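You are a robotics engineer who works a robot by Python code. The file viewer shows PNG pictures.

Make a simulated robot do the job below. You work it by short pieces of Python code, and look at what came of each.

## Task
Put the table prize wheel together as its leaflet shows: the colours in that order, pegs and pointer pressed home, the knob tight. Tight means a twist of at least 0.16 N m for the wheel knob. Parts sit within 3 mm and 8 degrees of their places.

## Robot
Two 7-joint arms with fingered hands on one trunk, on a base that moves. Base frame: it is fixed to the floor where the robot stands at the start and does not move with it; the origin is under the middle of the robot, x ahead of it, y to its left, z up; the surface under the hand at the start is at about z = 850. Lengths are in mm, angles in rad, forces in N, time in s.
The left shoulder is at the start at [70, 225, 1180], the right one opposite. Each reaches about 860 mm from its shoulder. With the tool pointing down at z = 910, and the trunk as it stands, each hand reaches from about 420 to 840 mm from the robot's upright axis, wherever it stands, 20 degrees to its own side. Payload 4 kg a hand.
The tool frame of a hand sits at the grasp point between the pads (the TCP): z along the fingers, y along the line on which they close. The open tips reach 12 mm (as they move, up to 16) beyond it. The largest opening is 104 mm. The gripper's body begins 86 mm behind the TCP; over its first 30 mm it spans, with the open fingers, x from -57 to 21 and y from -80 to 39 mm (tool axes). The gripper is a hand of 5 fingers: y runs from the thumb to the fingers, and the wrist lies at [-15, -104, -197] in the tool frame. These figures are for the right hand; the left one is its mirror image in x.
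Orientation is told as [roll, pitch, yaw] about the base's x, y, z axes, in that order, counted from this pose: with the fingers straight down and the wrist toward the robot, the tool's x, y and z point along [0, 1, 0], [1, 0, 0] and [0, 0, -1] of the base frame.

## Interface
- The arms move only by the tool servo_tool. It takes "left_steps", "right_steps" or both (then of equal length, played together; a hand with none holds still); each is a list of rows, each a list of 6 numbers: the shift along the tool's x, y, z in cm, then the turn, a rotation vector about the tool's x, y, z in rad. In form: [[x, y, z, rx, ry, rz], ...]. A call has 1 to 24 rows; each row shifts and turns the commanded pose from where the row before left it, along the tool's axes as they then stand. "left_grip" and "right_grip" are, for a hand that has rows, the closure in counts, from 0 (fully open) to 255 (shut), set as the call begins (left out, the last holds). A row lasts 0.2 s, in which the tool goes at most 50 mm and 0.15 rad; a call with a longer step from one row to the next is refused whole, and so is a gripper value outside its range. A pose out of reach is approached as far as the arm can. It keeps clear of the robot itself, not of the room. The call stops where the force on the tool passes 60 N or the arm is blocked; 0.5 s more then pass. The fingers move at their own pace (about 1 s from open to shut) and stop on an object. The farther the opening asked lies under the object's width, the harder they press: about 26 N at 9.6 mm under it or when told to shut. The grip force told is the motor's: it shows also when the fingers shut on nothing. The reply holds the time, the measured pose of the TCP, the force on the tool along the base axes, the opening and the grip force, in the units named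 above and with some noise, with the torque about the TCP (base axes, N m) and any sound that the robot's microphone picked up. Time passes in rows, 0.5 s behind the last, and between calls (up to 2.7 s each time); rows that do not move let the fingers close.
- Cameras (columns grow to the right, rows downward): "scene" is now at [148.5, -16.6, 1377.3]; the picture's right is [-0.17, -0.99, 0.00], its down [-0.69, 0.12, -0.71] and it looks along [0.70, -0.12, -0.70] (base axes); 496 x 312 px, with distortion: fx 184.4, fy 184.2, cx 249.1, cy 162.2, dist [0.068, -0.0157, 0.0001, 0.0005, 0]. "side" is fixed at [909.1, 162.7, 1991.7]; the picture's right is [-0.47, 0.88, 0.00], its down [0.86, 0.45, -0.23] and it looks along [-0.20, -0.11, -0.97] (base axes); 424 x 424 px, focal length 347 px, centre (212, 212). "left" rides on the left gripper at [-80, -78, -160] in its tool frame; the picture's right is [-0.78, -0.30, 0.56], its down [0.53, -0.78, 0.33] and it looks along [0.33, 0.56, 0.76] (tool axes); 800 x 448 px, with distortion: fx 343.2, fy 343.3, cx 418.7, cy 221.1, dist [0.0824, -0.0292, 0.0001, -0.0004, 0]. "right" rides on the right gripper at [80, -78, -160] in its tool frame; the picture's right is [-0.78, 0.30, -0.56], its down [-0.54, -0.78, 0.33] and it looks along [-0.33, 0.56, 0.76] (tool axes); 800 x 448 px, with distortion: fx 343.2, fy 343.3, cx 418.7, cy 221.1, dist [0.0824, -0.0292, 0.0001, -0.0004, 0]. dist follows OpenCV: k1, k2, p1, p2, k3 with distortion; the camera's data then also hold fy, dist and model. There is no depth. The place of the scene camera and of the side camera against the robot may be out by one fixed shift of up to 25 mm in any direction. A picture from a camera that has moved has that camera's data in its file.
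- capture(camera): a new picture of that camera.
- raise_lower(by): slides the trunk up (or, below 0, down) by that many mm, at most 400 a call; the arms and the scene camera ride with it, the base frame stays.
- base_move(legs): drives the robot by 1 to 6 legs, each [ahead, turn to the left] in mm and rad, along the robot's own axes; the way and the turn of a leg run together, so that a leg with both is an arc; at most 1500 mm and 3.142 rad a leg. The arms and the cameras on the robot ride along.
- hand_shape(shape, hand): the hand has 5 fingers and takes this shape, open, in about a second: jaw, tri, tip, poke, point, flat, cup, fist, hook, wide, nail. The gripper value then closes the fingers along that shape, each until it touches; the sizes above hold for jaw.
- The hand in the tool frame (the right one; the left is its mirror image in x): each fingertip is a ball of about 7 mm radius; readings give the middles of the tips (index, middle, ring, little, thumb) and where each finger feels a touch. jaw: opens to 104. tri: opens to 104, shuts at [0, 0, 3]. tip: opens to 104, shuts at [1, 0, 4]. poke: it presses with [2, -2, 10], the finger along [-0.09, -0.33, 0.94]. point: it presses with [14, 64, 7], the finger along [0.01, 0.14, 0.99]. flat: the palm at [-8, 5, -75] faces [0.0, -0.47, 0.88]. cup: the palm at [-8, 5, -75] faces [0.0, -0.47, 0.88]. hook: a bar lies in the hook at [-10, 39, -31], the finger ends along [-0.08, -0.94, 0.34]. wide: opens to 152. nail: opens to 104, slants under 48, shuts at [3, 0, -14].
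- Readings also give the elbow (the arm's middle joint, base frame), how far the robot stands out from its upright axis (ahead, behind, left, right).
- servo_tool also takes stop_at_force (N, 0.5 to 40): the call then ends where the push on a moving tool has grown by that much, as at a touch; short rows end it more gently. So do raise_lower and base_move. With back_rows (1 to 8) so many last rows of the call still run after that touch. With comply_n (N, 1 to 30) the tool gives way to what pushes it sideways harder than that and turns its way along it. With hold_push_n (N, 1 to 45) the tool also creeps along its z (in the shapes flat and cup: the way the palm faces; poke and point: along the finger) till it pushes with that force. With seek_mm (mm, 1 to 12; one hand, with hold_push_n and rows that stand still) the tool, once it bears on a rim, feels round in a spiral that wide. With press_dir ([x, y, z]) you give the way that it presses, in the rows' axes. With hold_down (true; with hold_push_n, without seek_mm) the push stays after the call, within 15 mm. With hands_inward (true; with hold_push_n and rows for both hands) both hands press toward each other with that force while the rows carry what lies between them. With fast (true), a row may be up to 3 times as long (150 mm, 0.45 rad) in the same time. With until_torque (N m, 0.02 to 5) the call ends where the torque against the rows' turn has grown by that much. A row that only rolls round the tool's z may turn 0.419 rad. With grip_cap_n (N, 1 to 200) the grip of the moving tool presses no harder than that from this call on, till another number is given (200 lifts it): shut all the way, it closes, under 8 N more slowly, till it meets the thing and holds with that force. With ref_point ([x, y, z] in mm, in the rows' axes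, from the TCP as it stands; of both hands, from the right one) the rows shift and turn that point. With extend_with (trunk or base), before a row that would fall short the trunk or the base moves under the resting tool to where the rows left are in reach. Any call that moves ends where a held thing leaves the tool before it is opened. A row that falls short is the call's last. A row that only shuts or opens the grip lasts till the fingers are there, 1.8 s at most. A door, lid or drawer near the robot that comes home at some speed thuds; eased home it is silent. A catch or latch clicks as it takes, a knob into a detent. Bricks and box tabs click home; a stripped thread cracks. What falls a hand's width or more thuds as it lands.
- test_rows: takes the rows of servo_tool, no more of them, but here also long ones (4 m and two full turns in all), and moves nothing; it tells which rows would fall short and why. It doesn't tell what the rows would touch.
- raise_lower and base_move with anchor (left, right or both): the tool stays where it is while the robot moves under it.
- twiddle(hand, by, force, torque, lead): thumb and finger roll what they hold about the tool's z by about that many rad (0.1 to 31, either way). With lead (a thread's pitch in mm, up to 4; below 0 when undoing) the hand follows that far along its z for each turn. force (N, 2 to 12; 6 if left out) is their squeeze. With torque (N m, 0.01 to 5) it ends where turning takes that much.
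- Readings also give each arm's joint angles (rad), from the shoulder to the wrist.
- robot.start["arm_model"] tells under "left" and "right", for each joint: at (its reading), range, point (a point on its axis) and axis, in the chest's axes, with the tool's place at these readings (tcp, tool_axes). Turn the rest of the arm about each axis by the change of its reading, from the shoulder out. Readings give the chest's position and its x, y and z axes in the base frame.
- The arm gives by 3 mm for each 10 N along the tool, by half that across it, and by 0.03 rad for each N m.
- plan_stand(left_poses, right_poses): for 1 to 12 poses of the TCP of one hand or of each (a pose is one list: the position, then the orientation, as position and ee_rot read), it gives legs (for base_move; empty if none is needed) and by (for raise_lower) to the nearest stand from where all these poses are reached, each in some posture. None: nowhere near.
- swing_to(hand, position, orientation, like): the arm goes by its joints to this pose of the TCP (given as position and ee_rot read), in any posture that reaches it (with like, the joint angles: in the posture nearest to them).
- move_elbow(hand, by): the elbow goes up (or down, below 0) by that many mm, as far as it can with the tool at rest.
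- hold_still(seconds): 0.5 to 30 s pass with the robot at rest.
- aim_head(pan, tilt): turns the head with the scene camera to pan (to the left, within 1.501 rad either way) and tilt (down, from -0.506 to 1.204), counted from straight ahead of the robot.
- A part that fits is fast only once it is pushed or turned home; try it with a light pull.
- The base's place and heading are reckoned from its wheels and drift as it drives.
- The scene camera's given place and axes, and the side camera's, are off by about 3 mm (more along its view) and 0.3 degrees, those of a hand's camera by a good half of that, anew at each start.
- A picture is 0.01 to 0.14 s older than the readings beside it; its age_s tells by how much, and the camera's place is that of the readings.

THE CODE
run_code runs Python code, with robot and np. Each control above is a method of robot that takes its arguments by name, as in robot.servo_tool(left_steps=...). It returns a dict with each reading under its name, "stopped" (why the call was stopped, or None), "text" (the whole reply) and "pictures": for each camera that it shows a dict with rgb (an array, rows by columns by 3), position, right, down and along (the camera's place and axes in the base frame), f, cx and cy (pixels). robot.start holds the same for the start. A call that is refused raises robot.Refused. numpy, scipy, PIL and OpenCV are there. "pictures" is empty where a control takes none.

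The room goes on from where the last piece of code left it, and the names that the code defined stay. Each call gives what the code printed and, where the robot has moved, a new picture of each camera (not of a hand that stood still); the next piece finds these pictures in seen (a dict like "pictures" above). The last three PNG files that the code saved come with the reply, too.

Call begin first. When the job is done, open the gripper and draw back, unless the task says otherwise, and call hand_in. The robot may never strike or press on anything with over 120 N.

Request:
begin()

```text
The code runs in /workdir/runs/start0.
clock: 0.0
left_position: [543.0, 234.2, 1165.3]
left_ee_rot: [0.001, 0.001, 0.0]
left_wrist_force: [-1.0, 0.1, -0.4]
left_wrist_torque: [-0.01, -0.01, 0.04]
left_grip_width: 103.8
left_grip_force: 0.1
left_shape: jaw
left_fingertips: [[-6.1, 58.2, 2.7], [11.6, 59.0, 3.5], [27.8, 60.0, -0.8], [43.2, 57.6, -19.2], [0.0, -59.2, 1.4]]
left_joint angles: [1.482, 0.82, -0.841, 1.873, 1.147, -1.834, 0.815]
left_elbow: [306.8, 454.6, 1173.5]
right_position: [511.8, -260.0, 1124.7]
right_ee_rot: [0.0, 0.0, -0.001]
right_wrist_force: [0.1, 0.4, 0.1]
right_wrist_torque: [-0.02, 0.0, -0.01]
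right_grip_width: 103.7
right_grip_force: 0.2
right_shape: jaw
right_fingertips: [[7.3, 58.0, 2.9], [-11.2, 59.1, 4.1], [-27.9, 59.4, -0.3], [-43.7, 57.3, -19.2], [0.1, -58.5, 2.1]]
right_joint angles: [1.26, 0.922, -0.675, 2.044, -2.021, 1.838, -2.33]
right_elbow: [275.6, -480.4, 1129.6]
trunk travel left (down, up): [-675.0, 265.0]
robot x, y, heading: [1.0, -0.3, -0.0]
stands out: [619.0, 270.0, 536.0, 561.0]
chest position: [1.2, 0.8, 1180.2]
chest axes: [[1.0, 0.0, -0.0002], [0.0, 1.0, 0.0], [0.0002, 0.0, 1.0]]
head pan, tilt: [-0.168, 0.775]
at 0 s; pictures: scene, right, left, side
```

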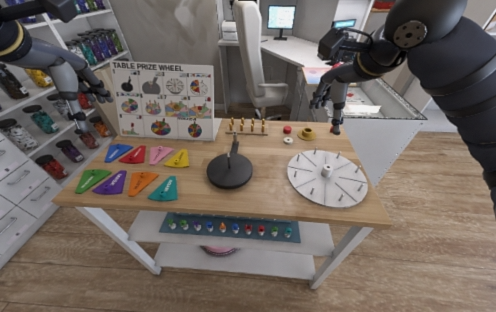

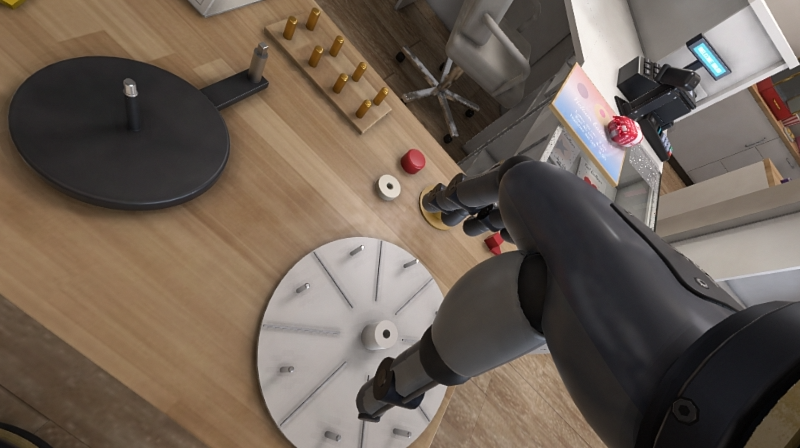

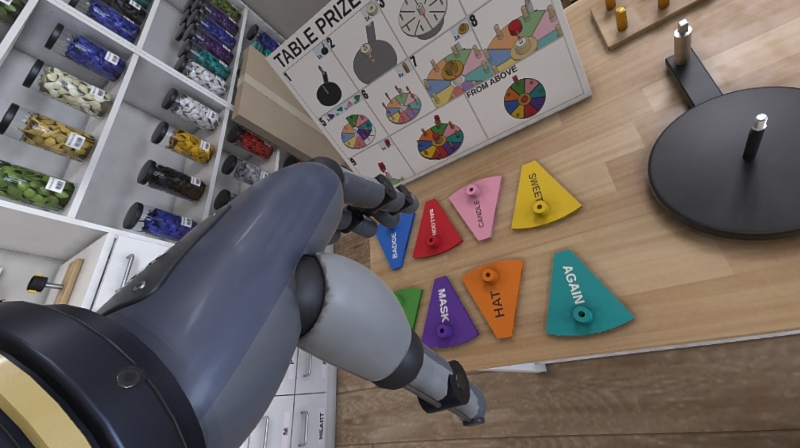

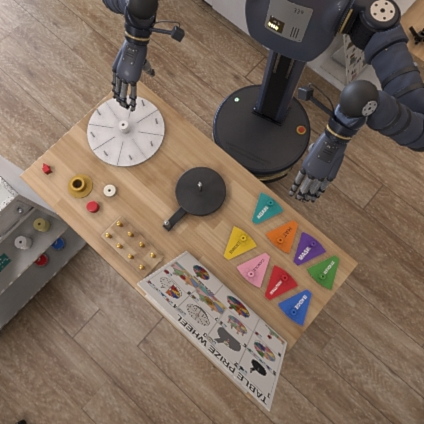

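```python
import numpy as np, cv2, os, time
from PIL import Image
print(robot.start.keys())
for k,v in robot.start['pictures'].items():
    print(k,{a:(b if a!='rgb' else b.shape) for a,b in v.items()})
print(robot.start['arm_model'])
print(os.getcwd())
def save(img,name,s=1,crop=None):
    im=img
    if crop is not None:
        x0,y0,x1,y1=crop; im=im[y0:y1,x0:x1]
    if s!=1: im=cv2.resize(im,None,fx=s,fy=s,interpolation=cv2.INTER_CUBIC)
    Image.fromarray(np.ascontiguousarray(im)).save(name)
P0=robot.start['pictures']
save(P0['left']['rgb'],'a.png',4,(260,0,620,200))
save(P0['scene']['rgb'],'b.png',4,(40,40,400,240))
save(P0['side']['rgb'],'c.png',4,(10,80,370,420))
```

```text
dict_keys(['stopped', 'text', 'clock', 'left_position', 'left_ee_rot', 'left_wrist_force', 'left_wrist_torque', 'left_grip_width', 'left_grip_force', 'left_shape', 'left_fingertips', 'left_joint angles', 'left_elbow', 'right_position', 'right_ee_rot', 'right_wrist_force', 'right_wrist_torque', 'right_grip_width', 'right_grip_force', 'right_shape', 'right_fingertips', 'right_joint angles', 'right_elbow', 'trunk travel left (down, up)', 'robot x, y, heading', 'stands out', 'chest position', 'chest axes', 'head pan, tilt', 'pictures', 'arm_model'])
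scene {'position': array([ 148.5,  -16.6, 1377.3]), 'right': array([-0.1668, -0.986 ,  0.    ]), 'down': array([-0.6899,  0.1167, -0.7145]), 'along': array([ 0.7045, -0.1192, -0.6997]), 'f': 184.4, 'cx': 249.1, 'cy': 162.2, 'fy': 184.2, 'dist': array([ 0.068 , -0.0157,  0.0001,  0.0005,  0.    ]), 'model': 'radial', 'age_s': 0.016, 'rgb': (312, 496, 3)}
right {'position': array([ 434.4, -178.4, 1284.3]), 'right': array([ 0.2953, -0.7761,  0.5572]), 'down': array([-0.7774, -0.5343, -0.3321]), 'along': array([ 0.5554, -0.3352, -0.761 ]), 'f': 343.2, 'cx': 418.7, 'cy': 221.1, 'fy': 343.3, 'dist': array([ 0.0824, -0.0292,  0.0001, -0.0004,  0.    ]), 'model': 'radial', 'age_s': 0.047, 'rgb': (448, 800, 3)}
left {'position': array([ 464.6,  153.5, 1326. ]), 'right': array([-0.2961, -0.7767, -0.556 ]), 'down': array([-0.7769,  0.5345, -0.3328]), 'along': array([ 0.5556,  0.3334, -0.7617]), 'f': 343.2, 'cx': 418.7, 'cy': 221.1, 'fy': 343.3, 'dist': array([ 0.0824, -0.0292,  0.0001, -0.0004,  0.    ]), 'model': 'radial', 'age_s': 0.025, 'rgb': (448, 800, 3)}
side {'position': array([ 909.1,  162.7, 1991.7]), 'right': array([-0.466 ,  0.8848,  0.    ]), 'down': array([ 0.8608,  0.4534, -0.231 ]), 'along': array([-0.2044, -0.1076, -0.973 ]), 'f': 347.3, 'cx': 212.0, 'cy': 212.0, 'age_s': 0.018, 'rgb': (424, 424, 3)}
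{'left': {'at': [1.48231, 0.81961, -0.84038, 1.87326, 1.14616, -1.83452, 0.81594], 'range': [[-1.15192, 2.96706], [-0.40143, 2.56563], [-2.56563, 2.56563], [0.03491, 2.51327], [-2.86234, 2.86234], [-2.00713, 2.00713], [-3.00197, 3.00197]], 'point': [[69.8, 155.0, 0.1], [69.8, 225.0, 0.1], [137.1, 297.4, -5.9], [306.2, 456.0, -7.5], [359.6, 397.2, 55.2], [437.8, 249.0, 183.1], [470.9, 249.0, 139.2]], 'axis': [[0.0, -1.0, 0.0], [0.0882, 0.0, 0.9961], [-0.6799, -0.7308, 0.0602], [0.42, -0.4554, -0.785], [-0.3713, 0.7031, -0.6065], [-0.5816, -0.6853, -0.4384], [-0.602, 0.0, 0.7985]], 'slides': [False, False, False, False, False, False, False], 'tcp': [542.3, 234.0, -14.2], 'tool_axes': [[0.0, 1.0, -0.0001], [1.0, 0.0, 0.0002], [0.0002, -0.0001, -1.0]]}, 'right': {'at': [1.26048, 0.92188, -0.67509, 2.04413, -2.02057, 1.83766, -2.33071], 'range': [[-1.15192, 2.96706], [-0.40143, 2.56563], [-2.56563, 2.56563], [0.03491, 2.51327], [-2.86234, 2.86234], [-2.00713, 2.00713], [-3.00197, 3.00197]], 'point': [[69.8, -155.0, 0.1], [69.8, -225.0, 0.1], [126.8, -303.9, -18.2], [273.9, -480.4, -49.0], [327.6, -421.7, 13.7], [405.9, -274.3, 142.4], [439.0, -274.3, 98.5]], 'axis': [[0.0, -1.0, 0.0], [-0.3052, 0.0, -0.9523], [0.5755, -0.7968, -0.1844], [-0.4015, -0.4717, 0.785], [0.3718, 0.6994, 0.6104], [-0.5791, 0.6887, -0.4363], [0.6018, 0.0001, -0.7986]], 'slides': [False, False, False, False, False, False, False], 'tcp': [510.4, -259.3, -54.9], 'tool_axes': [[-0.0003, 1.0, -0.0001], [1.0, 0.0003, 0.0], [0.0, -0.0001, -1.0]]}}
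/workdir/runs/start0
at 0 s; pictures: a.png, b.png, c.png
```

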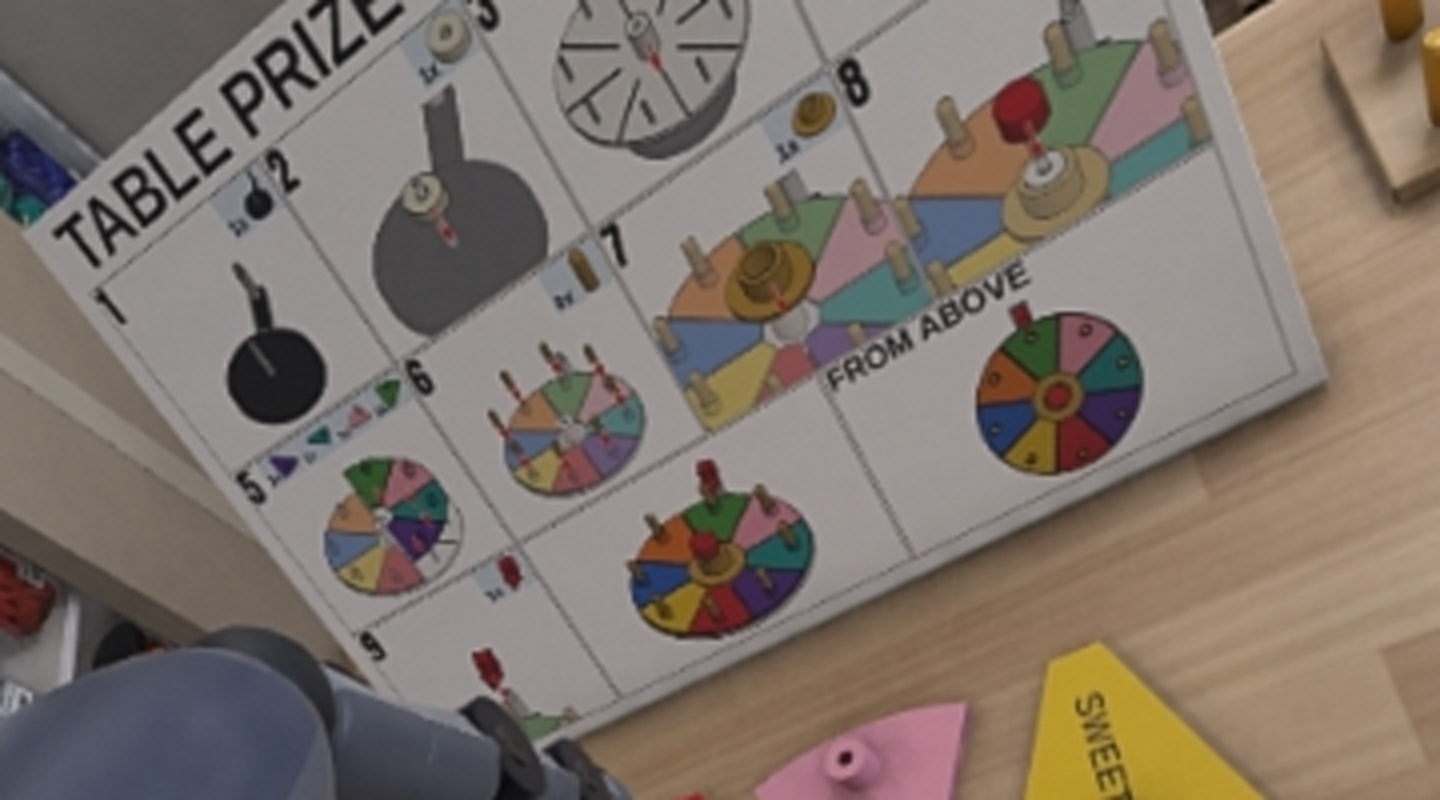

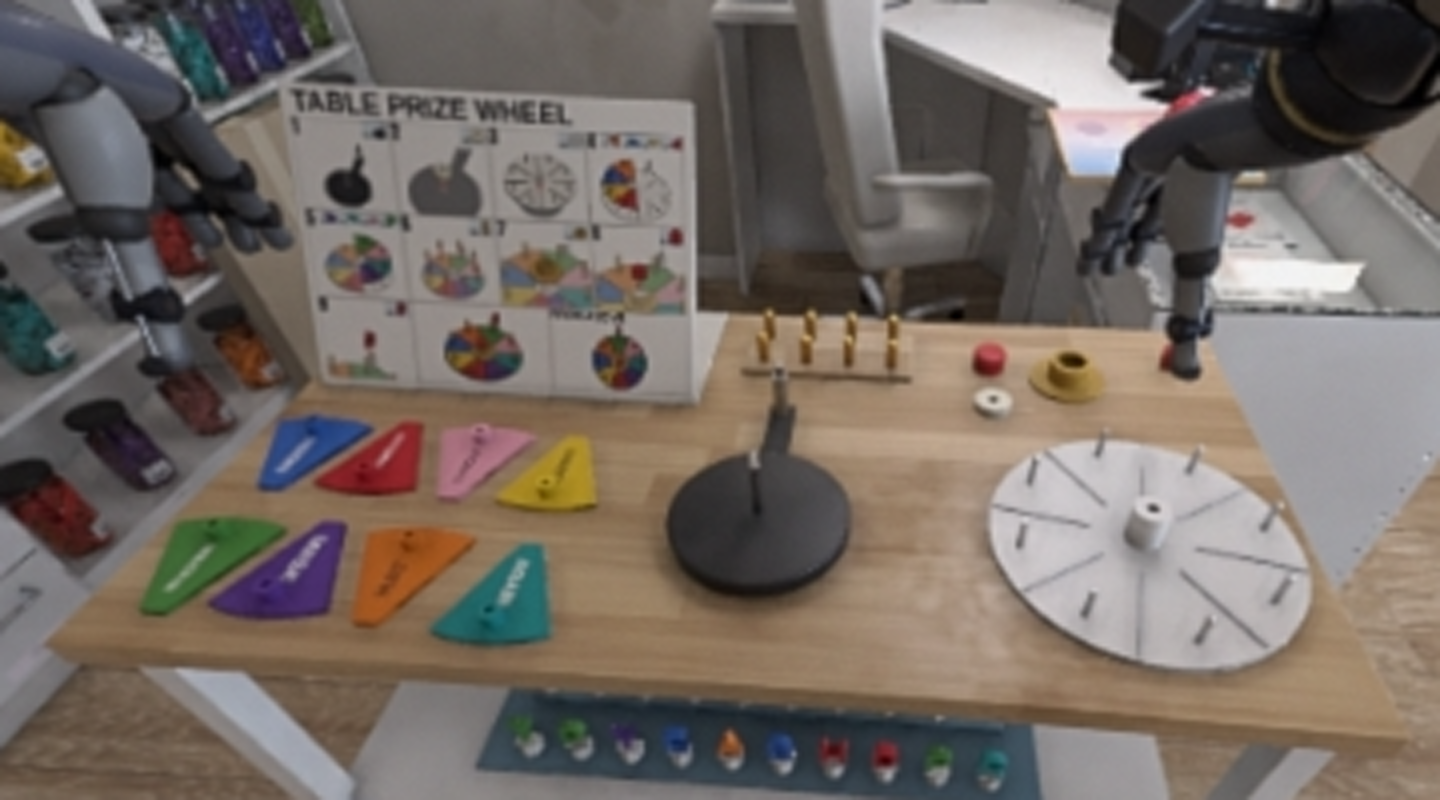

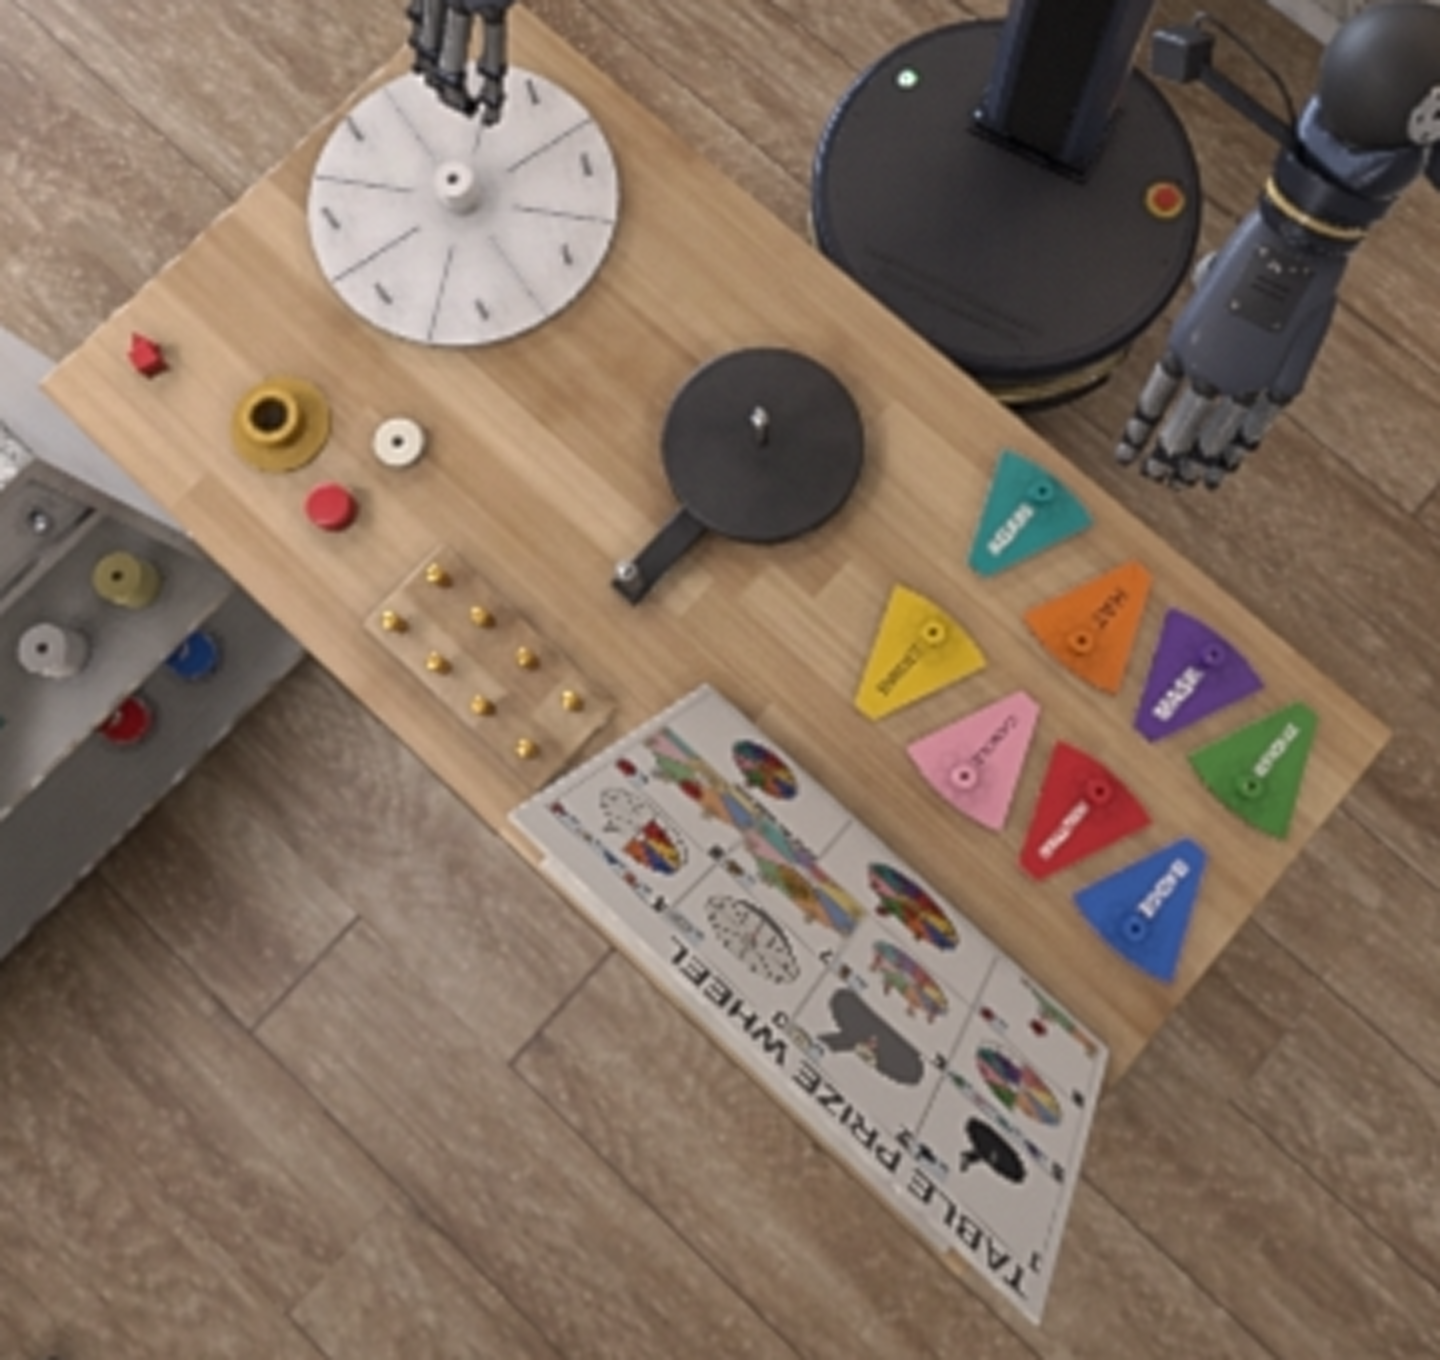

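```python
from scipy.spatial.transform import Rotation as Rot
from scipy.optimize import least_squares
np.set_printoptions(precision=2,suppress=True,linewidth=160)
R0=np.array([[0,1,0],[1,0,0],[0,0,-1.]]).T
def Rof(rpy): return Rot.from_euler('xyz',rpy).as_matrix()@R0
def rpyof(R): return Rot.from_matrix(R@R0.T).as_euler('xyz')
S={'r':dict(robot.start)}
LOG=[]
def upd(r):
    for k,v in r.items():
        if k not in('pictures',): S['r'][k]=v
    LOG.append({k:v for k,v in r.items() if k!='pictures'})
    return r
def pos(h): return np.array(S['r'][h+'_position'],float)
def ori(h): return Rof(S['r'][h+'_ee_rot'])
def Kof(c):
    return np.array([[c['f'],0,c['cx']],[0,c.get('fy',c['f']),c['cy']],[0,0,1.]]), np.array(c.get('dist',np.zeros(5)),float)
def Rc(c):
    M=np.array([c['right'],c['down'],c['along']],float)
    U,_,Vt=np.linalg.svd(M); return U@Vt
def proj(c,P):
    P=np.atleast_2d(np.array(P,float)); K,d=Kof(c)
    q=(P-c['position'])@Rc(c).T
    x=q[:,0]/q[:,2];y=q[:,1]/q[:,2];r2=x*x+y*y
    f=1+d[0]*r2+d[1]*r2**2+d[4]*r2**3
    xd=x*f+2*d[2]*x*y+d[3]*(r2+2*x*x); yd=y*f+d[2]*(r2+2*y*y)+2*d[3]*x*y
    return np.stack([K[0,0]*xd+K[0,2],K[1,1]*yd+K[1,2]],1)
def ray(c,uv):
    K,d=Kof(c); uv=np.atleast_2d(np.array(uv,float))
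    n=cv2.undistortPointsIter(uv.reshape(-1,1,2),K,d,None,None,(3,50,1e-9)).reshape(-1,2)
    v=np.c_[n,np.ones(len(n))]@Rc(c); return v/np.linalg.norm(v,axis=1)[:,None]
def onz(c,uv,z):
    v=ray(c,uv); t=(z-c['position'][2])/v[:,2]; return c['position']+v*t[:,None]
def tri(obs):
    A=np.zeros((3,3));b=np.zeros(3)
    for c,uv in obs:
        v=ray(c,uv)[0];M=np.eye(3)-np.outer(v,v);A+=M;b+=M@c['position']
    p=np.linalg.solve(A,b); return p,[np.round(proj(c,p)[0]-uv,1) for c,uv in obs]
def ortho(c,x0,x1,y0,y1,z,s=2):
    # top view: up = +x, left = +y
    xs=x1-(np.arange(int((x1-x0)*s))+.5)/s; ys=y1-(np.arange(int((y1-y0)*s))+.5)/s
    X,Y=np.meshgrid(xs,ys,indexing='ij'); P=np.stack([X.ravel(),Y.ravel(),np.full(X.size,z)],1)
    uv=proj(c,P).reshape(X.shape+(2,)).astype(np.float32)
    q=(P-c['position'])@Rc(c).T; bad=((q[:,2]<1)|(np.hypot(q[:,0],q[:,1])>1.6*q[:,2])).reshape(X.shape); uv[bad]=-10
    return cv2.remap(c['rgb'],uv[...,0],uv[...,1],cv2.INTER_CUBIC)
def grid(im,x0,x1,y0,y1,s,step=50):
    im=im.copy()
    for x in range(int(np.ceil(x0/step)*step),int(x1)+1,step):
        r=int((x1-x)*s); cv2.line(im,(0,r),(12,r),(255,255,0),1); cv2.putText(im,str(x),(14,r+4),0,0.4,(255,255,0),1)
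        for y in range(int(np.ceil(y0/step)*step),int(y1)+1,step):
            cc=int((y1-y)*s); cv2.drawMarker(im,(cc,r),(0,255,255),cv2.MARKER_CROSS,7,1)
    for y in range(int(np.ceil(y0/step)*step),int(y1)+1,step):
        cc=int((y1-y)*s); cv2.putText(im,str(y),(cc-12,12),0,0.4,(255,255,0),1)
    return im
for n in ['side','right','left']:
    save(grid(ortho(P0[n],280,850,-550,600,850,1.3),280,850,-550,600,1.3),n+'_o.png')
```

```text
at 0 s; pictures: side_o.png, right_o.png, left_o.png
```

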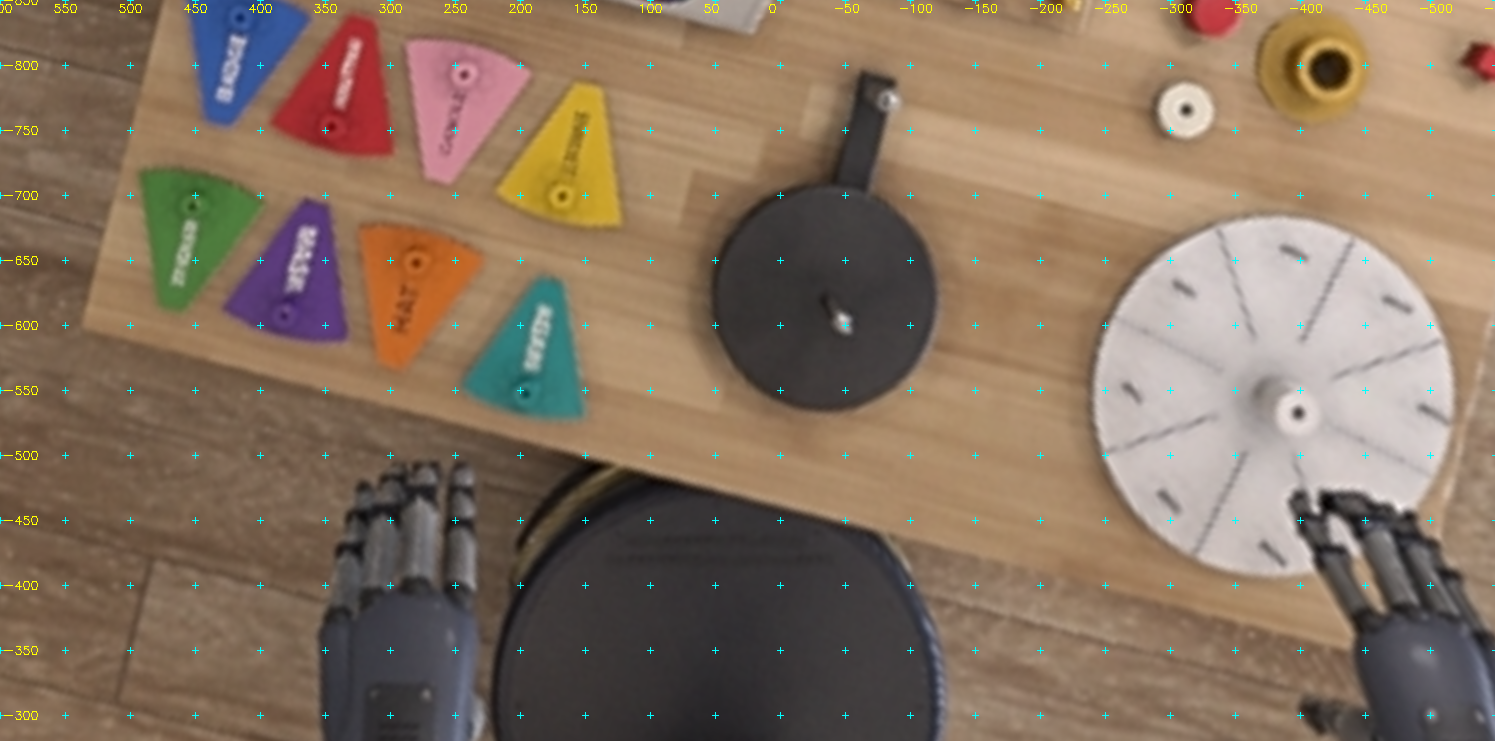

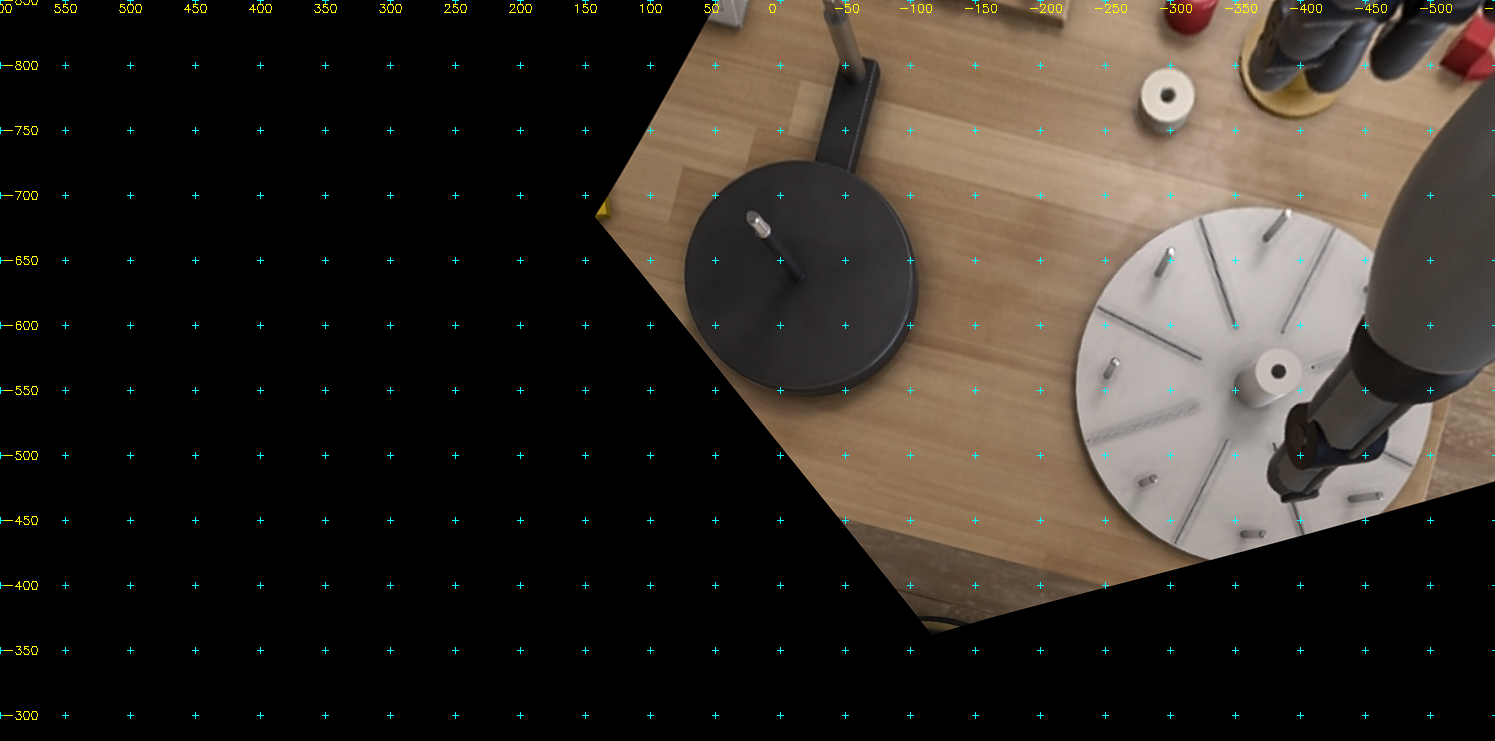

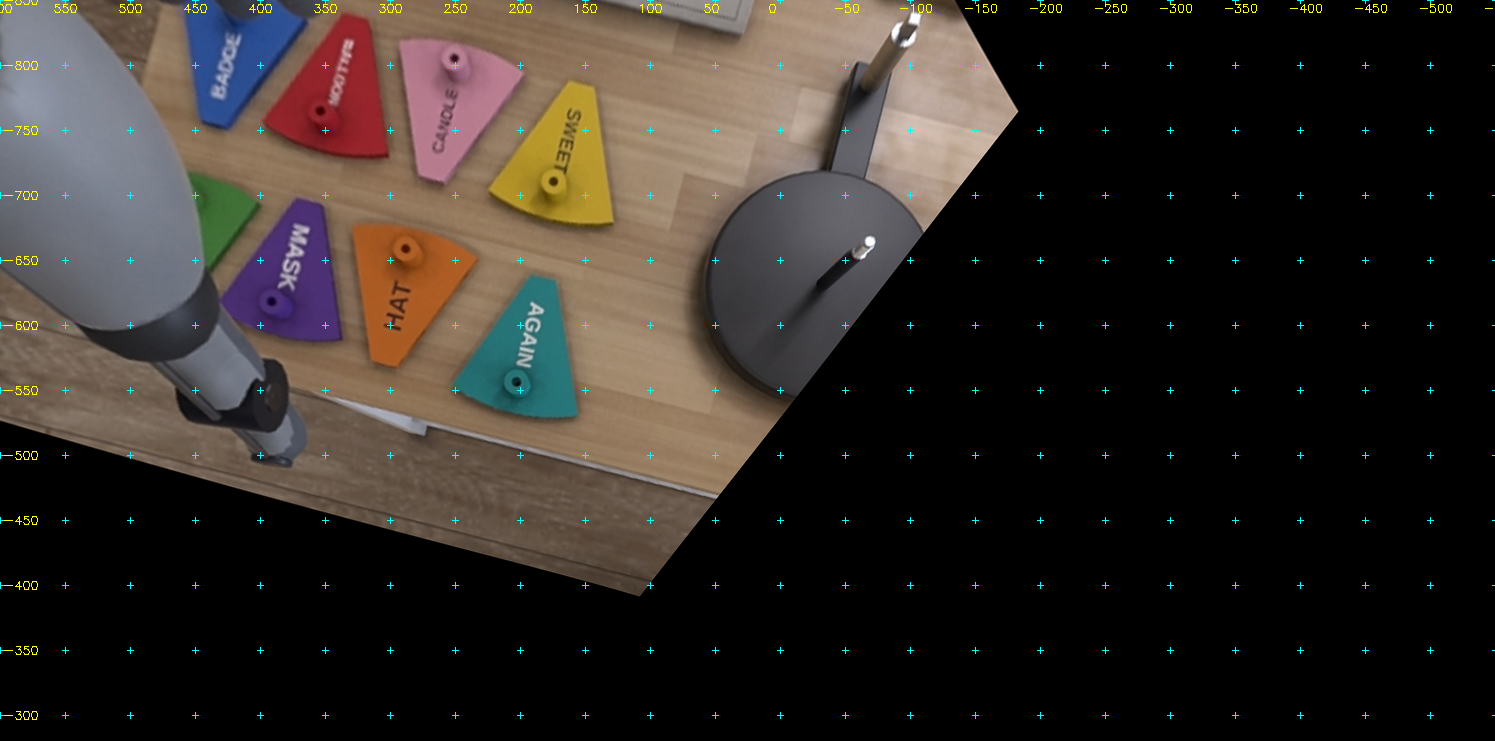

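```python
# leaflet corners
print(tri([(P0['left'],(591,96)),(P0['side'],(187,251)),(P0['scene'],(214,140))]))
print(tri([(P0['left'],(265,57)),(P0['side'],(269,411)),(P0['scene'],(111,62))]))
print(tri([(P0['side'],(137,285)),(P0['scene'],(214,65))]))
# axle top, post top
print(tri([(P0['left'],(762,117)),(P0['right'],(128,82))]))
print(tri([(P0['left'],(683,22)),(P0['right'],(263,46))]))
L=[[840,420,870,0,0,0],[550,200,870,0,0,0],[520,0,900,0,0,0],[740,-50,900,0,0,0]]
R=[[810,-525,870,0,0,-0.5],[548,-368,890,0,0,0],[520,0,900,0,0,0],[920,-80,880,0,0,0],[900,-220,880,0,0,0]]
print(robot.plan_stand(left_poses=L,right_poses=R))
```

```text
(array([822.97,  28.99, 862.82]), [array([-1.1, -6.6]), array([ 1. , -0.3]), array([0. , 1.6])])
(array([1076.73,  398.9 , 1116.69]), [array([-1.6, -2.9]), array([ 0.4, -0. ]), array([0.2, 1.2])])
(array([ 974.53,  -11.21, 1127.78]), [array([-0.7, -0.3]), array([-0.4,  0.1])])
(array([623.86, -23.91, 948.51]), [array([-1. , -1.8]), array([-1.7,  1.4])])
(array([777.43, -63.32, 926.16]), [array([-0.4, -1. ]), array([-0.7,  0.7])])
{'stopped': None, 'text': 'legs: [[0.0, 0.464], [167.7, 0.0], [0.0, -0.464]]\nby: -100.0', 'legs': [[0.0, 0.464], [167.7, 0.0], [0.0, -0.464]], 'by': -100.0, 'pictures': {}}
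at 0 s; pictures: scene, side
```

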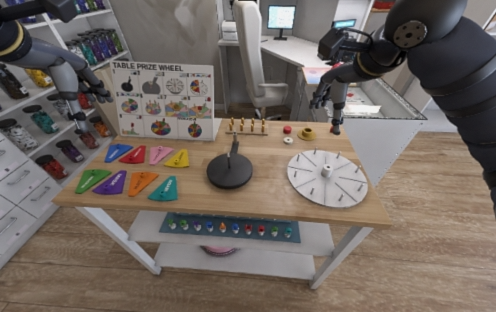

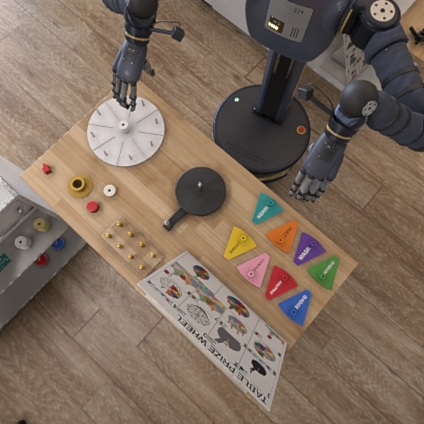

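```python
th=-0.25; U=np.array([np.cos(th),np.sin(th),0]); V=np.array([-np.sin(th),np.cos(th),0])
def uv_(p): p=np.atleast_2d(p); return np.c_[p@U,p@V,p[:,2]]
print('legs',uv_(onz(P0['scene'],[(157,274),(313,288)],0)))
print('table front',uv_(onz(P0['scene'],[(53,201),(391,224)],850)))
for z in (100,200,300,400): print('low shelf',z,uv_(onz(P0['scene'],[(155,263),(314,278)],z)).ravel(),'mid shelf',uv_(onz(P0['scene'],[(128,238),(333,252)],z+200)).ravel())
save(P0['scene']['rgb'],'b.png',4,(40,180,400,312))
AM=robot.start['arm_model']
def fk(h,q,full=False):
    m=AM[h]; R=np.eye(3); t=np.zeros(3); pts=[]
    for i in range(7):
        a=np.array(m['axis'][i]);a=a/np.linalg.norm(a);p=np.array(m['point'][i])
        pts.append(R@p+t)
        Ri=Rot.from_rotvec(a*(q[i]-m['at'][i])).as_matrix(); ti=p-Ri@p
        t=R@ti+t; R=R@Ri
    P=R@np.array(m['tcp'])+t; O=R@np.array(m['tool_axes']).T
    return (P,O,np.array(pts)) if full else (P,O)
def ik(h,P,O,q0,chest,head):
    Rh=Rot.from_euler('z',head).as_matrix(); Pc=Rh.T@(np.array(P)-chest); Oc=Rh.T@O
    rg=np.array(AM[h]['range'])
    def f(q):
        p,o=fk(h,q); return np.r_[p-Pc,300*Rot.from_matrix(o@Oc.T).as_rotvec(),0.5*(q-q0)]
    r=least_squares(f,np.clip(q0,rg[:,0]+.06,rg[:,1]-.06),bounds=(rg[:,0]+.05,rg[:,1]-.05),max_nfev=60)
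    return r.x,np.linalg.norm(r.fun[:6])
qL=np.array(AM['left']['at']);qR=np.array(AM['right']['at'])
for uu in (110,140):
  for cz in (1180,1080):
    ch=uu*U+110*V+[0,0,cz]
    print(uu,cz)
    for nm,h,P,y in [('blue','left',[838,418,870],0),('blue','left',[838,418,870],-1),('blue','left',[838,418,870],1),('ptr','right',[810,-525,870],-.5),('peg','right',[910,-80,880],0),('axle','right',[624,-24,900],0),('axle','right',[624,-24,900],1),('axle','left',[624,-24,900],-1),('near','left',[515,0,900],-1),('near','right',[515,0,900],.5)]:
        q,e=ik(h,P,Rof([0,0,y]),qL if h=='left' else qR,ch,th); print('  ',nm,h,y,round(e,1),q)
```

```text
legs [[ 471.5   644.36    0.  ]
 [ 475.53 -347.54    0.  ]]
table front [[ 454.4   680.26  850.  ]
 [ 458.44 -374.89  850.  ]]
low shelf 100 [ 504.65  638.37  100.    501.79 -335.48  100.  ] mid shelf [ 565.94  753.79  300.    580.75 -404.58  300.  ]
low shelf 200 [ 476.73  590.01  200.    474.09 -307.6   200.  ] mid shelf [ 527.15  685.74  400.    540.58 -365.11  400.  ]
low shelf 300 [ 448.8   541.65  300.    446.39 -279.72  300.  ] mid shelf [ 488.35  617.69  500.    500.41 -325.64  500.  ]
low shelf 400 [ 420.88  493.29  400.    418.69 -251.84  400.  ] mid shelf [ 449.56  549.63  600.    460.24 -286.17  600.  ]
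110 1180
   blue left 0 0.0 [ 0.78  1.14 -0.81  1.41  0.98 -0.95  0.5 ]
   blue left -1 0.0 [ 0.87  0.92 -0.52  0.88  1.54 -1.31 -1.09]
   blue left 1 0.0 [ 1.    0.94 -1.02  1.34  0.6  -1.55  1.56]
   ptr right -0.5 22.3 [ 1.4   0.4  -1.68  0.26 -1.57  0.7  -2.95]
   peg right 0 25.2 [ 1.39 -0.28 -1.49  0.13 -1.87  0.74 -2.91]
   axle right 0 0.0 [ 1.13  0.36 -1.36  1.92 -2.55  1.51 -1.95]
   axle right 1 13.2 [ 1.84  0.38 -2.18  1.79 -1.57  0.38 -2.95]
   axle left -1 0.0 [ 1.02  0.56 -1.18  1.95  0.85 -1.23  0.52]
   near left -1 0.0 [ 0.95  0.62 -1.26  2.31  0.69 -1.38  0.79]
   near right 0.5 0.0 [ 0.98  0.5  -1.3   2.26 -2.49  1.43 -2.3 ]
110 1080
   blue left 0 0.0 [ 1.01  1.21 -0.86  1.48  1.08 -1.15  0.47]
   blue left -1 0.0 [ 1.04  0.98 -0.55  0.96  1.53 -1.46 -0.96]
   blue left 1 0.0 [ 1.16  0.98 -0.98  1.4   0.65 -1.74  1.46]
   ptr right -0.5 14.8 [ 1.56  0.43 -1.69  0.31 -1.57  0.86 -2.95]
   peg right 0 17.8 [ 1.54 -0.28 -1.28  0.13 -1.99  0.91 -2.95]
   axle right 0 0.0 [ 1.31  0.33 -1.24  1.95 -2.34  1.67 -1.97]
   axle right 1 24.1 [ 1.78  0.5  -1.78  1.86 -1.57  0.78 -2.95]
   axle left -1 0.0 [ 1.19  0.53 -1.06  1.98  1.04 -1.42  0.53]
   near left -1 0.0 [ 1.16  0.56 -1.1   2.35  0.98 -1.57  0.84]
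   near right 0.5 0.0 [ 1.2   0.44 -1.15  2.29 -2.2   1.6  -2.25]
140 1180
   blue left 0 0.0 [ 0.73  1.25 -0.84  1.54  1.   -0.91  0.58]
   blue left -1 0.0 [ 0.72  1.02 -0.47  1.05  1.6  -1.28 -1.03]
   blue left 1 0.0 [ 0.95  1.04 -1.03  1.48  0.63 -1.57  1.62]
   ptr right -0.5 0.1 [ 1.33  0.46 -1.26  0.36 -1.95  0.8  -2.95]
   peg right 0 1.2 [ 1.37 -0.3  -1.04  0.13 -2.31  0.81 -2.92]
   axle right 0 0.0 [ 1.06  0.35 -1.32  2.02 -2.61  1.61 -1.94]
   axle right 1 0.1 [ 1.73  0.46 -2.03  1.86 -1.66  0.52 -2.95]
   axle left -1 0.0 [ 1.    0.59 -1.2   2.05  0.81 -1.26  0.59]
   near left -1 0.0 [ 0.93  0.62 -1.3   2.4   0.63 -1.44  0.86]
   near right 0.5 0.0 [ 0.91  0.48 -1.29  2.34 -2.55  1.51 -2.27]
140 1080
   blue left 0 0.0 [ 0.91  1.3  -0.8   1.6   1.1  -1.13  0.52]
   blue left -1 0.0 [ 0.91  1.08 -0.51  1.13  1.6  -1.44 -0.9 ]
   blue left 1 0.0 [ 1.11  1.06 -0.96  1.54  0.68 -1.76  1.51]
   ptr right -0.5 0.0 [ 1.38  0.51 -0.89  0.55 -2.29  1.08 -2.93]
   peg right 0 0.0 [ 1.46 -0.18 -1.03  0.42 -2.33  1.07 -2.81]
   axle right 0 0.0 [ 1.31  0.33 -1.25  2.05 -2.34  1.73 -1.89]
   axle right 1 9.8 [ 1.76  0.54 -1.74  1.92 -1.57  0.81 -2.95]
   axle left -1 0.0 [ 1.18  0.55 -1.07  2.09  1.02 -1.45  0.61]
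   near left -1 0.0 [ 1.16  0.54 -1.11  2.45  0.97 -1.63  0.93]
   near right 0.5 0.0 [ 1.22  0.43 -1.19  2.38 -2.21  1.63 -2.14]
at 0 s; pictures: b.png
```

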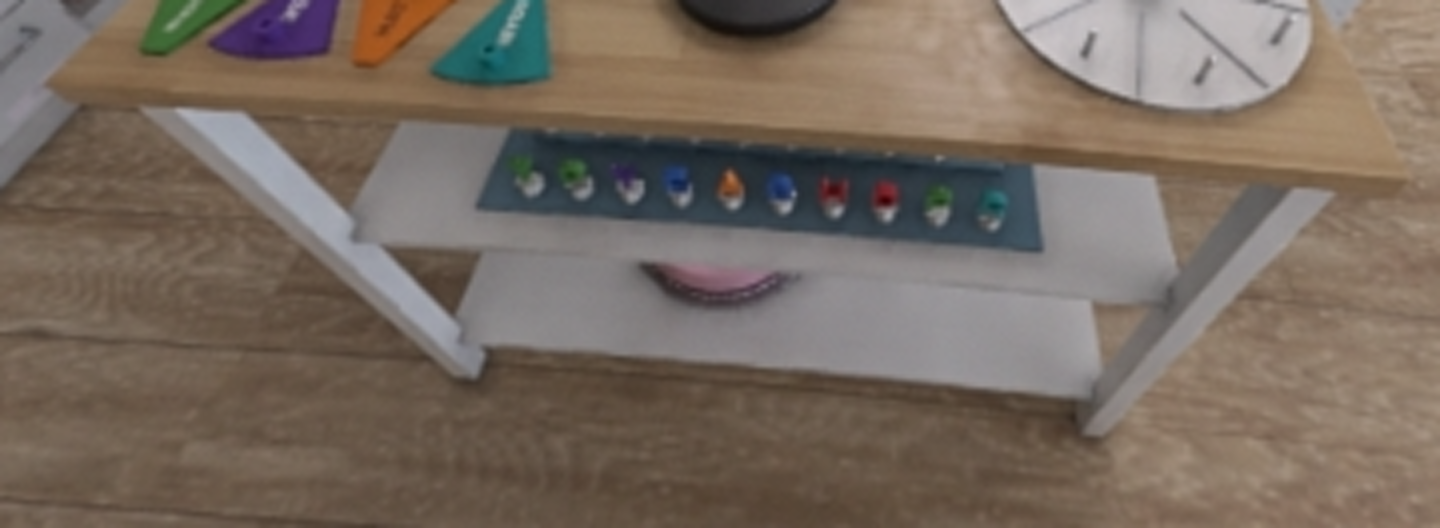

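```python
print('shelf foot',uv_(onz(P0['scene'],[(0,268),(45,222)],0)))
r=upd(robot.base_move(legs=[[0,0.339],[178,0],[0,-0.589]])); print(r['text'])
```

```text
shelf foot [[ 446.18 1656.15    0.  ]
 [ 765.4  1646.31   -0.  ]]
clock: 4.3
left_position: [756.6, 155.1, 1165.2]
left_ee_rot: [0.001, -0.001, -0.249]
left_wrist_force: [-0.1, -0.1, -0.8]
left_wrist_torque: [0.0, 0.02, -0.02]
left_grip_width: 103.7
left_grip_force: 0.2
left_shape: jaw
left_fingertips: [[-6.1, 58.2, 2.7], [11.6, 59.0, 3.5], [27.8, 60.0, -0.8], [43.2, 57.6, -19.2], [0.0, -59.2, 1.4]]
left_joint angles: [1.482, 0.819, -0.84, 1.873, 1.145, -1.836, 0.815]
left_elbow: [581.0, 426.3, 1173.5]
right_position: [604.6, -315.4, 1125.2]
right_ee_rot: [-0.003, -0.001, -0.247]
right_wrist_force: [0.3, 0.2, -0.7]
right_wrist_torque: [0.0, -0.01, 0.0]
right_grip_width: 103.6
right_grip_force: 0.0
right_shape: jaw
right_fingertips: [[7.3, 58.0, 2.9], [-11.2, 59.1, 4.1], [-27.9, 59.4, -0.3], [-43.7, 57.3, -19.2], [0.1, -58.5, 2.1]]
right_joint angles: [1.264, 0.922, -0.677, 2.044, -2.019, 1.838, -2.33]
right_elbow: [321.5, -469.7, 1130.3]
trunk travel left (down, up): [-675.0, 265.0]
robot x, y, heading: [169.7, 63.1, -0.251]
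stands out: [619.0, 270.0, 537.0, 560.0]
chest position: [172.9, 62.4, 1180.7]
chest axes: [[0.9692, -0.2464, -0.0001], [0.2464, 0.9692, -0.0007], [0.0003, 0.0006, 1.0]]
head pan, tilt: [-0.168, 0.775]
at 4 s; pictures: scene, right, left, side
```

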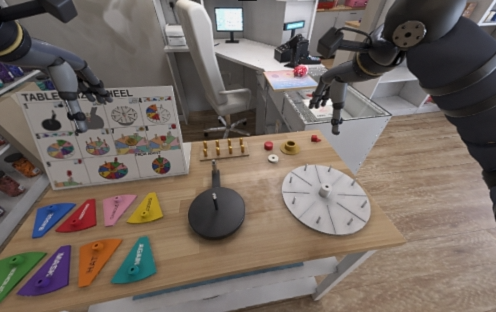

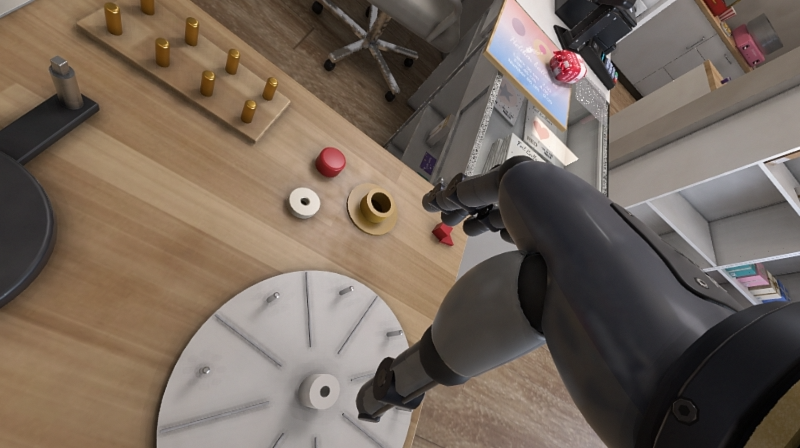

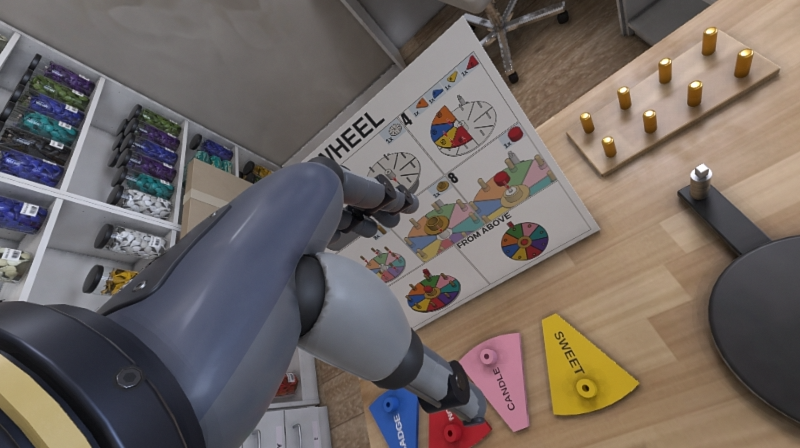

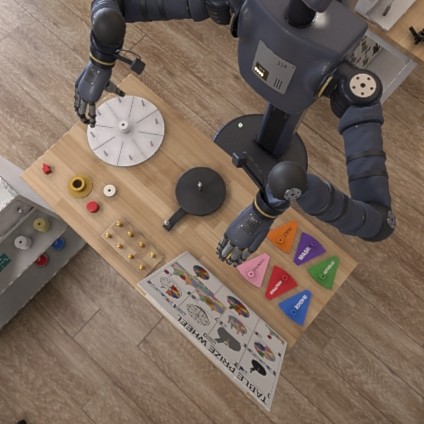

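```python
CMD={}
def rows_for(P,R,way,step=40,astep=0.12):
    rows=[]
    for Pt,Rt in way:
        Pt=np.array(Pt,float); w=Rot.from_matrix(R.T@Rt).as_rotvec()
        n=int(max(1,np.ceil(np.linalg.norm(Pt-P)/step-1e-6),np.ceil(np.linalg.norm(w)/astep-1e-6)))
        dP=(Pt-P)/n; dR=Rot.from_rotvec(w/n).as_matrix()
        for i in range(n):
            rows.append([float(x) for x in np.r_[R.T@dP/10,w/n]]); P=P+dP; R=R@dR
    return rows
def brief(h):
    r=S['r']; return f"{h[0]} p={pos(h)} rpy={np.round(r[h+'_ee_rot'],3).tolist()} F={np.array(r[h+'_wrist_force'])} T={np.array(r[h+'_wrist_torque'])} w={r[h+'_grip_width']} gf={r[h+'_grip_force']} stop={r['stopped']}"
def servo(h,rows,grip=None,**kw):
    a={h+'_steps':rows}
    if grip is not None: a[h+'_grip']=int(grip)
    return upd(robot.servo_tool(**a,**kw))
def goto(h,P=None,R=None,grip=None,step=40,astep=0.12,via=None,hold=0,quiet=False,**kw):
    if P is None: P=pos(h)
    if R is None: R=ori(h)
    R=np.array(R,float)
    if R.shape==(3,): R=Rof(R)
    rows=rows_for(pos(h),ori(h),(via or [])+[(P,R)],step,astep)+[[0]*6]*hold
    for i in range(0,len(rows),24):
        r=servo(h,rows[i:i+24],grip,**kw)
        if r['stopped']: break
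    if not quiet: print(brief(h),'err',pos(h)-P)
    return r
def test(h,P,R,via=None):
    R=np.array(R,float)
    if R.shape==(3,): R=Rof(R)
    rows=rows_for(pos(h),ori(h),(via or [])+[(P,R)],1000,3)
    return robot.test_rows(**{h+'_steps':rows})['text']
CAMT={'left':dict(p=np.array([-80,-78,-160.]),M=np.array([[-0.78,-0.30,0.56],[0.53,-0.78,0.33],[0.33,0.56,0.76]])),
      'right':dict(p=np.array([80,-78,-160.]),M=np.array([[-0.78,0.30,-0.56],[-0.54,-0.78,0.33],[-0.33,0.56,0.76]]))}
for h in('left','right'):
    c=P0[h];O=Rof(robot.start[h+'_ee_rot']);p=np.array(robot.start[h+'_position'])
    print(h,O.T@(c['position']-p),np.round(Rc(c)@O,4).tolist())
    c=seen[h];O=ori(h);p=pos(h)
    print(h,O.T@(c['position']-p),np.round(Rc(c)@O,4).tolist())
def vcam(h,P,R):
    R=np.array(R,float)
    if R.shape==(3,): R=Rof(R)
    c=dict(P0[h]); M=CAMT[h]['M']@R.T
    c.update(position=np.array(P)+R@CAMT[h]['p'],right=M[0],down=M[1],along=M[2]); return c
LF=np.array([[925,440,860],[823,29,860],[974,-11,1128],[1077,399,1117.]])
for P,R in [([800,380,1060],[0,-0.3,-0.4]),([800,400,1080],[0,-0.4,-0.3]),([790,250,1060],[0,-0.4,-0.3])]:
    c=vcam('left',P,R); print(c['position'],proj(c,LF).round().tolist(), test('left',P,R))
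```

```text
left [ -80.54  -78.56 -160.7 ] [[-0.7772, -0.2956, 0.5555], [0.5341, -0.7766, 0.3341], [0.3326, 0.5564, 0.7614]]
left [ -79.95  -77.08 -159.86] [[-0.7766, -0.2984, 0.5548], [0.5353, -0.7769, 0.3315], [0.3321, 0.5545, 0.7631]]
right [  81.52  -77.48 -159.6 ] [[-0.7758, 0.2961, -0.5573], [-0.535, -0.7768, 0.3321], [-0.3346, 0.5558, 0.761]]
right [  80.37  -77.57 -160.02] [[-0.7775, 0.2968, -0.5545], [-0.5338, -0.7776, 0.3322], [-0.3325, 0.5543, 0.763]]
[ 656.66  353.75 1189.8 ] [[449.0, 341.0], [819.0, 79.0], [606.0, -223.0], [276.0, 142.0]] every row is in reach
left fingertips at the last pose, as now bent (base frame): [[849.0, 352.0, 1074.0], [857.0, 367.0, 1074.0], [863.0, 383.0, 1078.0], [861.0, 400.0, 1095.0], [748.0, 401.0, 1041.0]]
[ 648.2   363.22 1197.  ] [[484.0, 345.0], [920.0, 105.0], [696.0, -209.0], [337.0, 138.0]] every row is in reach
left fingertips at the last pose, as now bent (base frame): [[850.0, 377.0, 1100.0], [856.0, 393.0, 1099.0], [861.0, 410.0, 1103.0], [855.0, 427.0, 1120.0], [748.0, 415.0, 1055.0]]
[ 638.2   213.22 1177.  ] [[379.0, 415.0], [754.0, 213.0], [537.0, -91.0], [236.0, 211.0]] every row is in reach
left fingertips at the last pose, as now bent (base frame): [[840.0, 227.0, 1080.0], [846.0, 243.0, 1079.0], [851.0, 260.0, 1083.0], [845.0, 277.0, 1100.0], [738.0, 265.0, 1035.0]]
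at 4 s; pictures: scene, side
```

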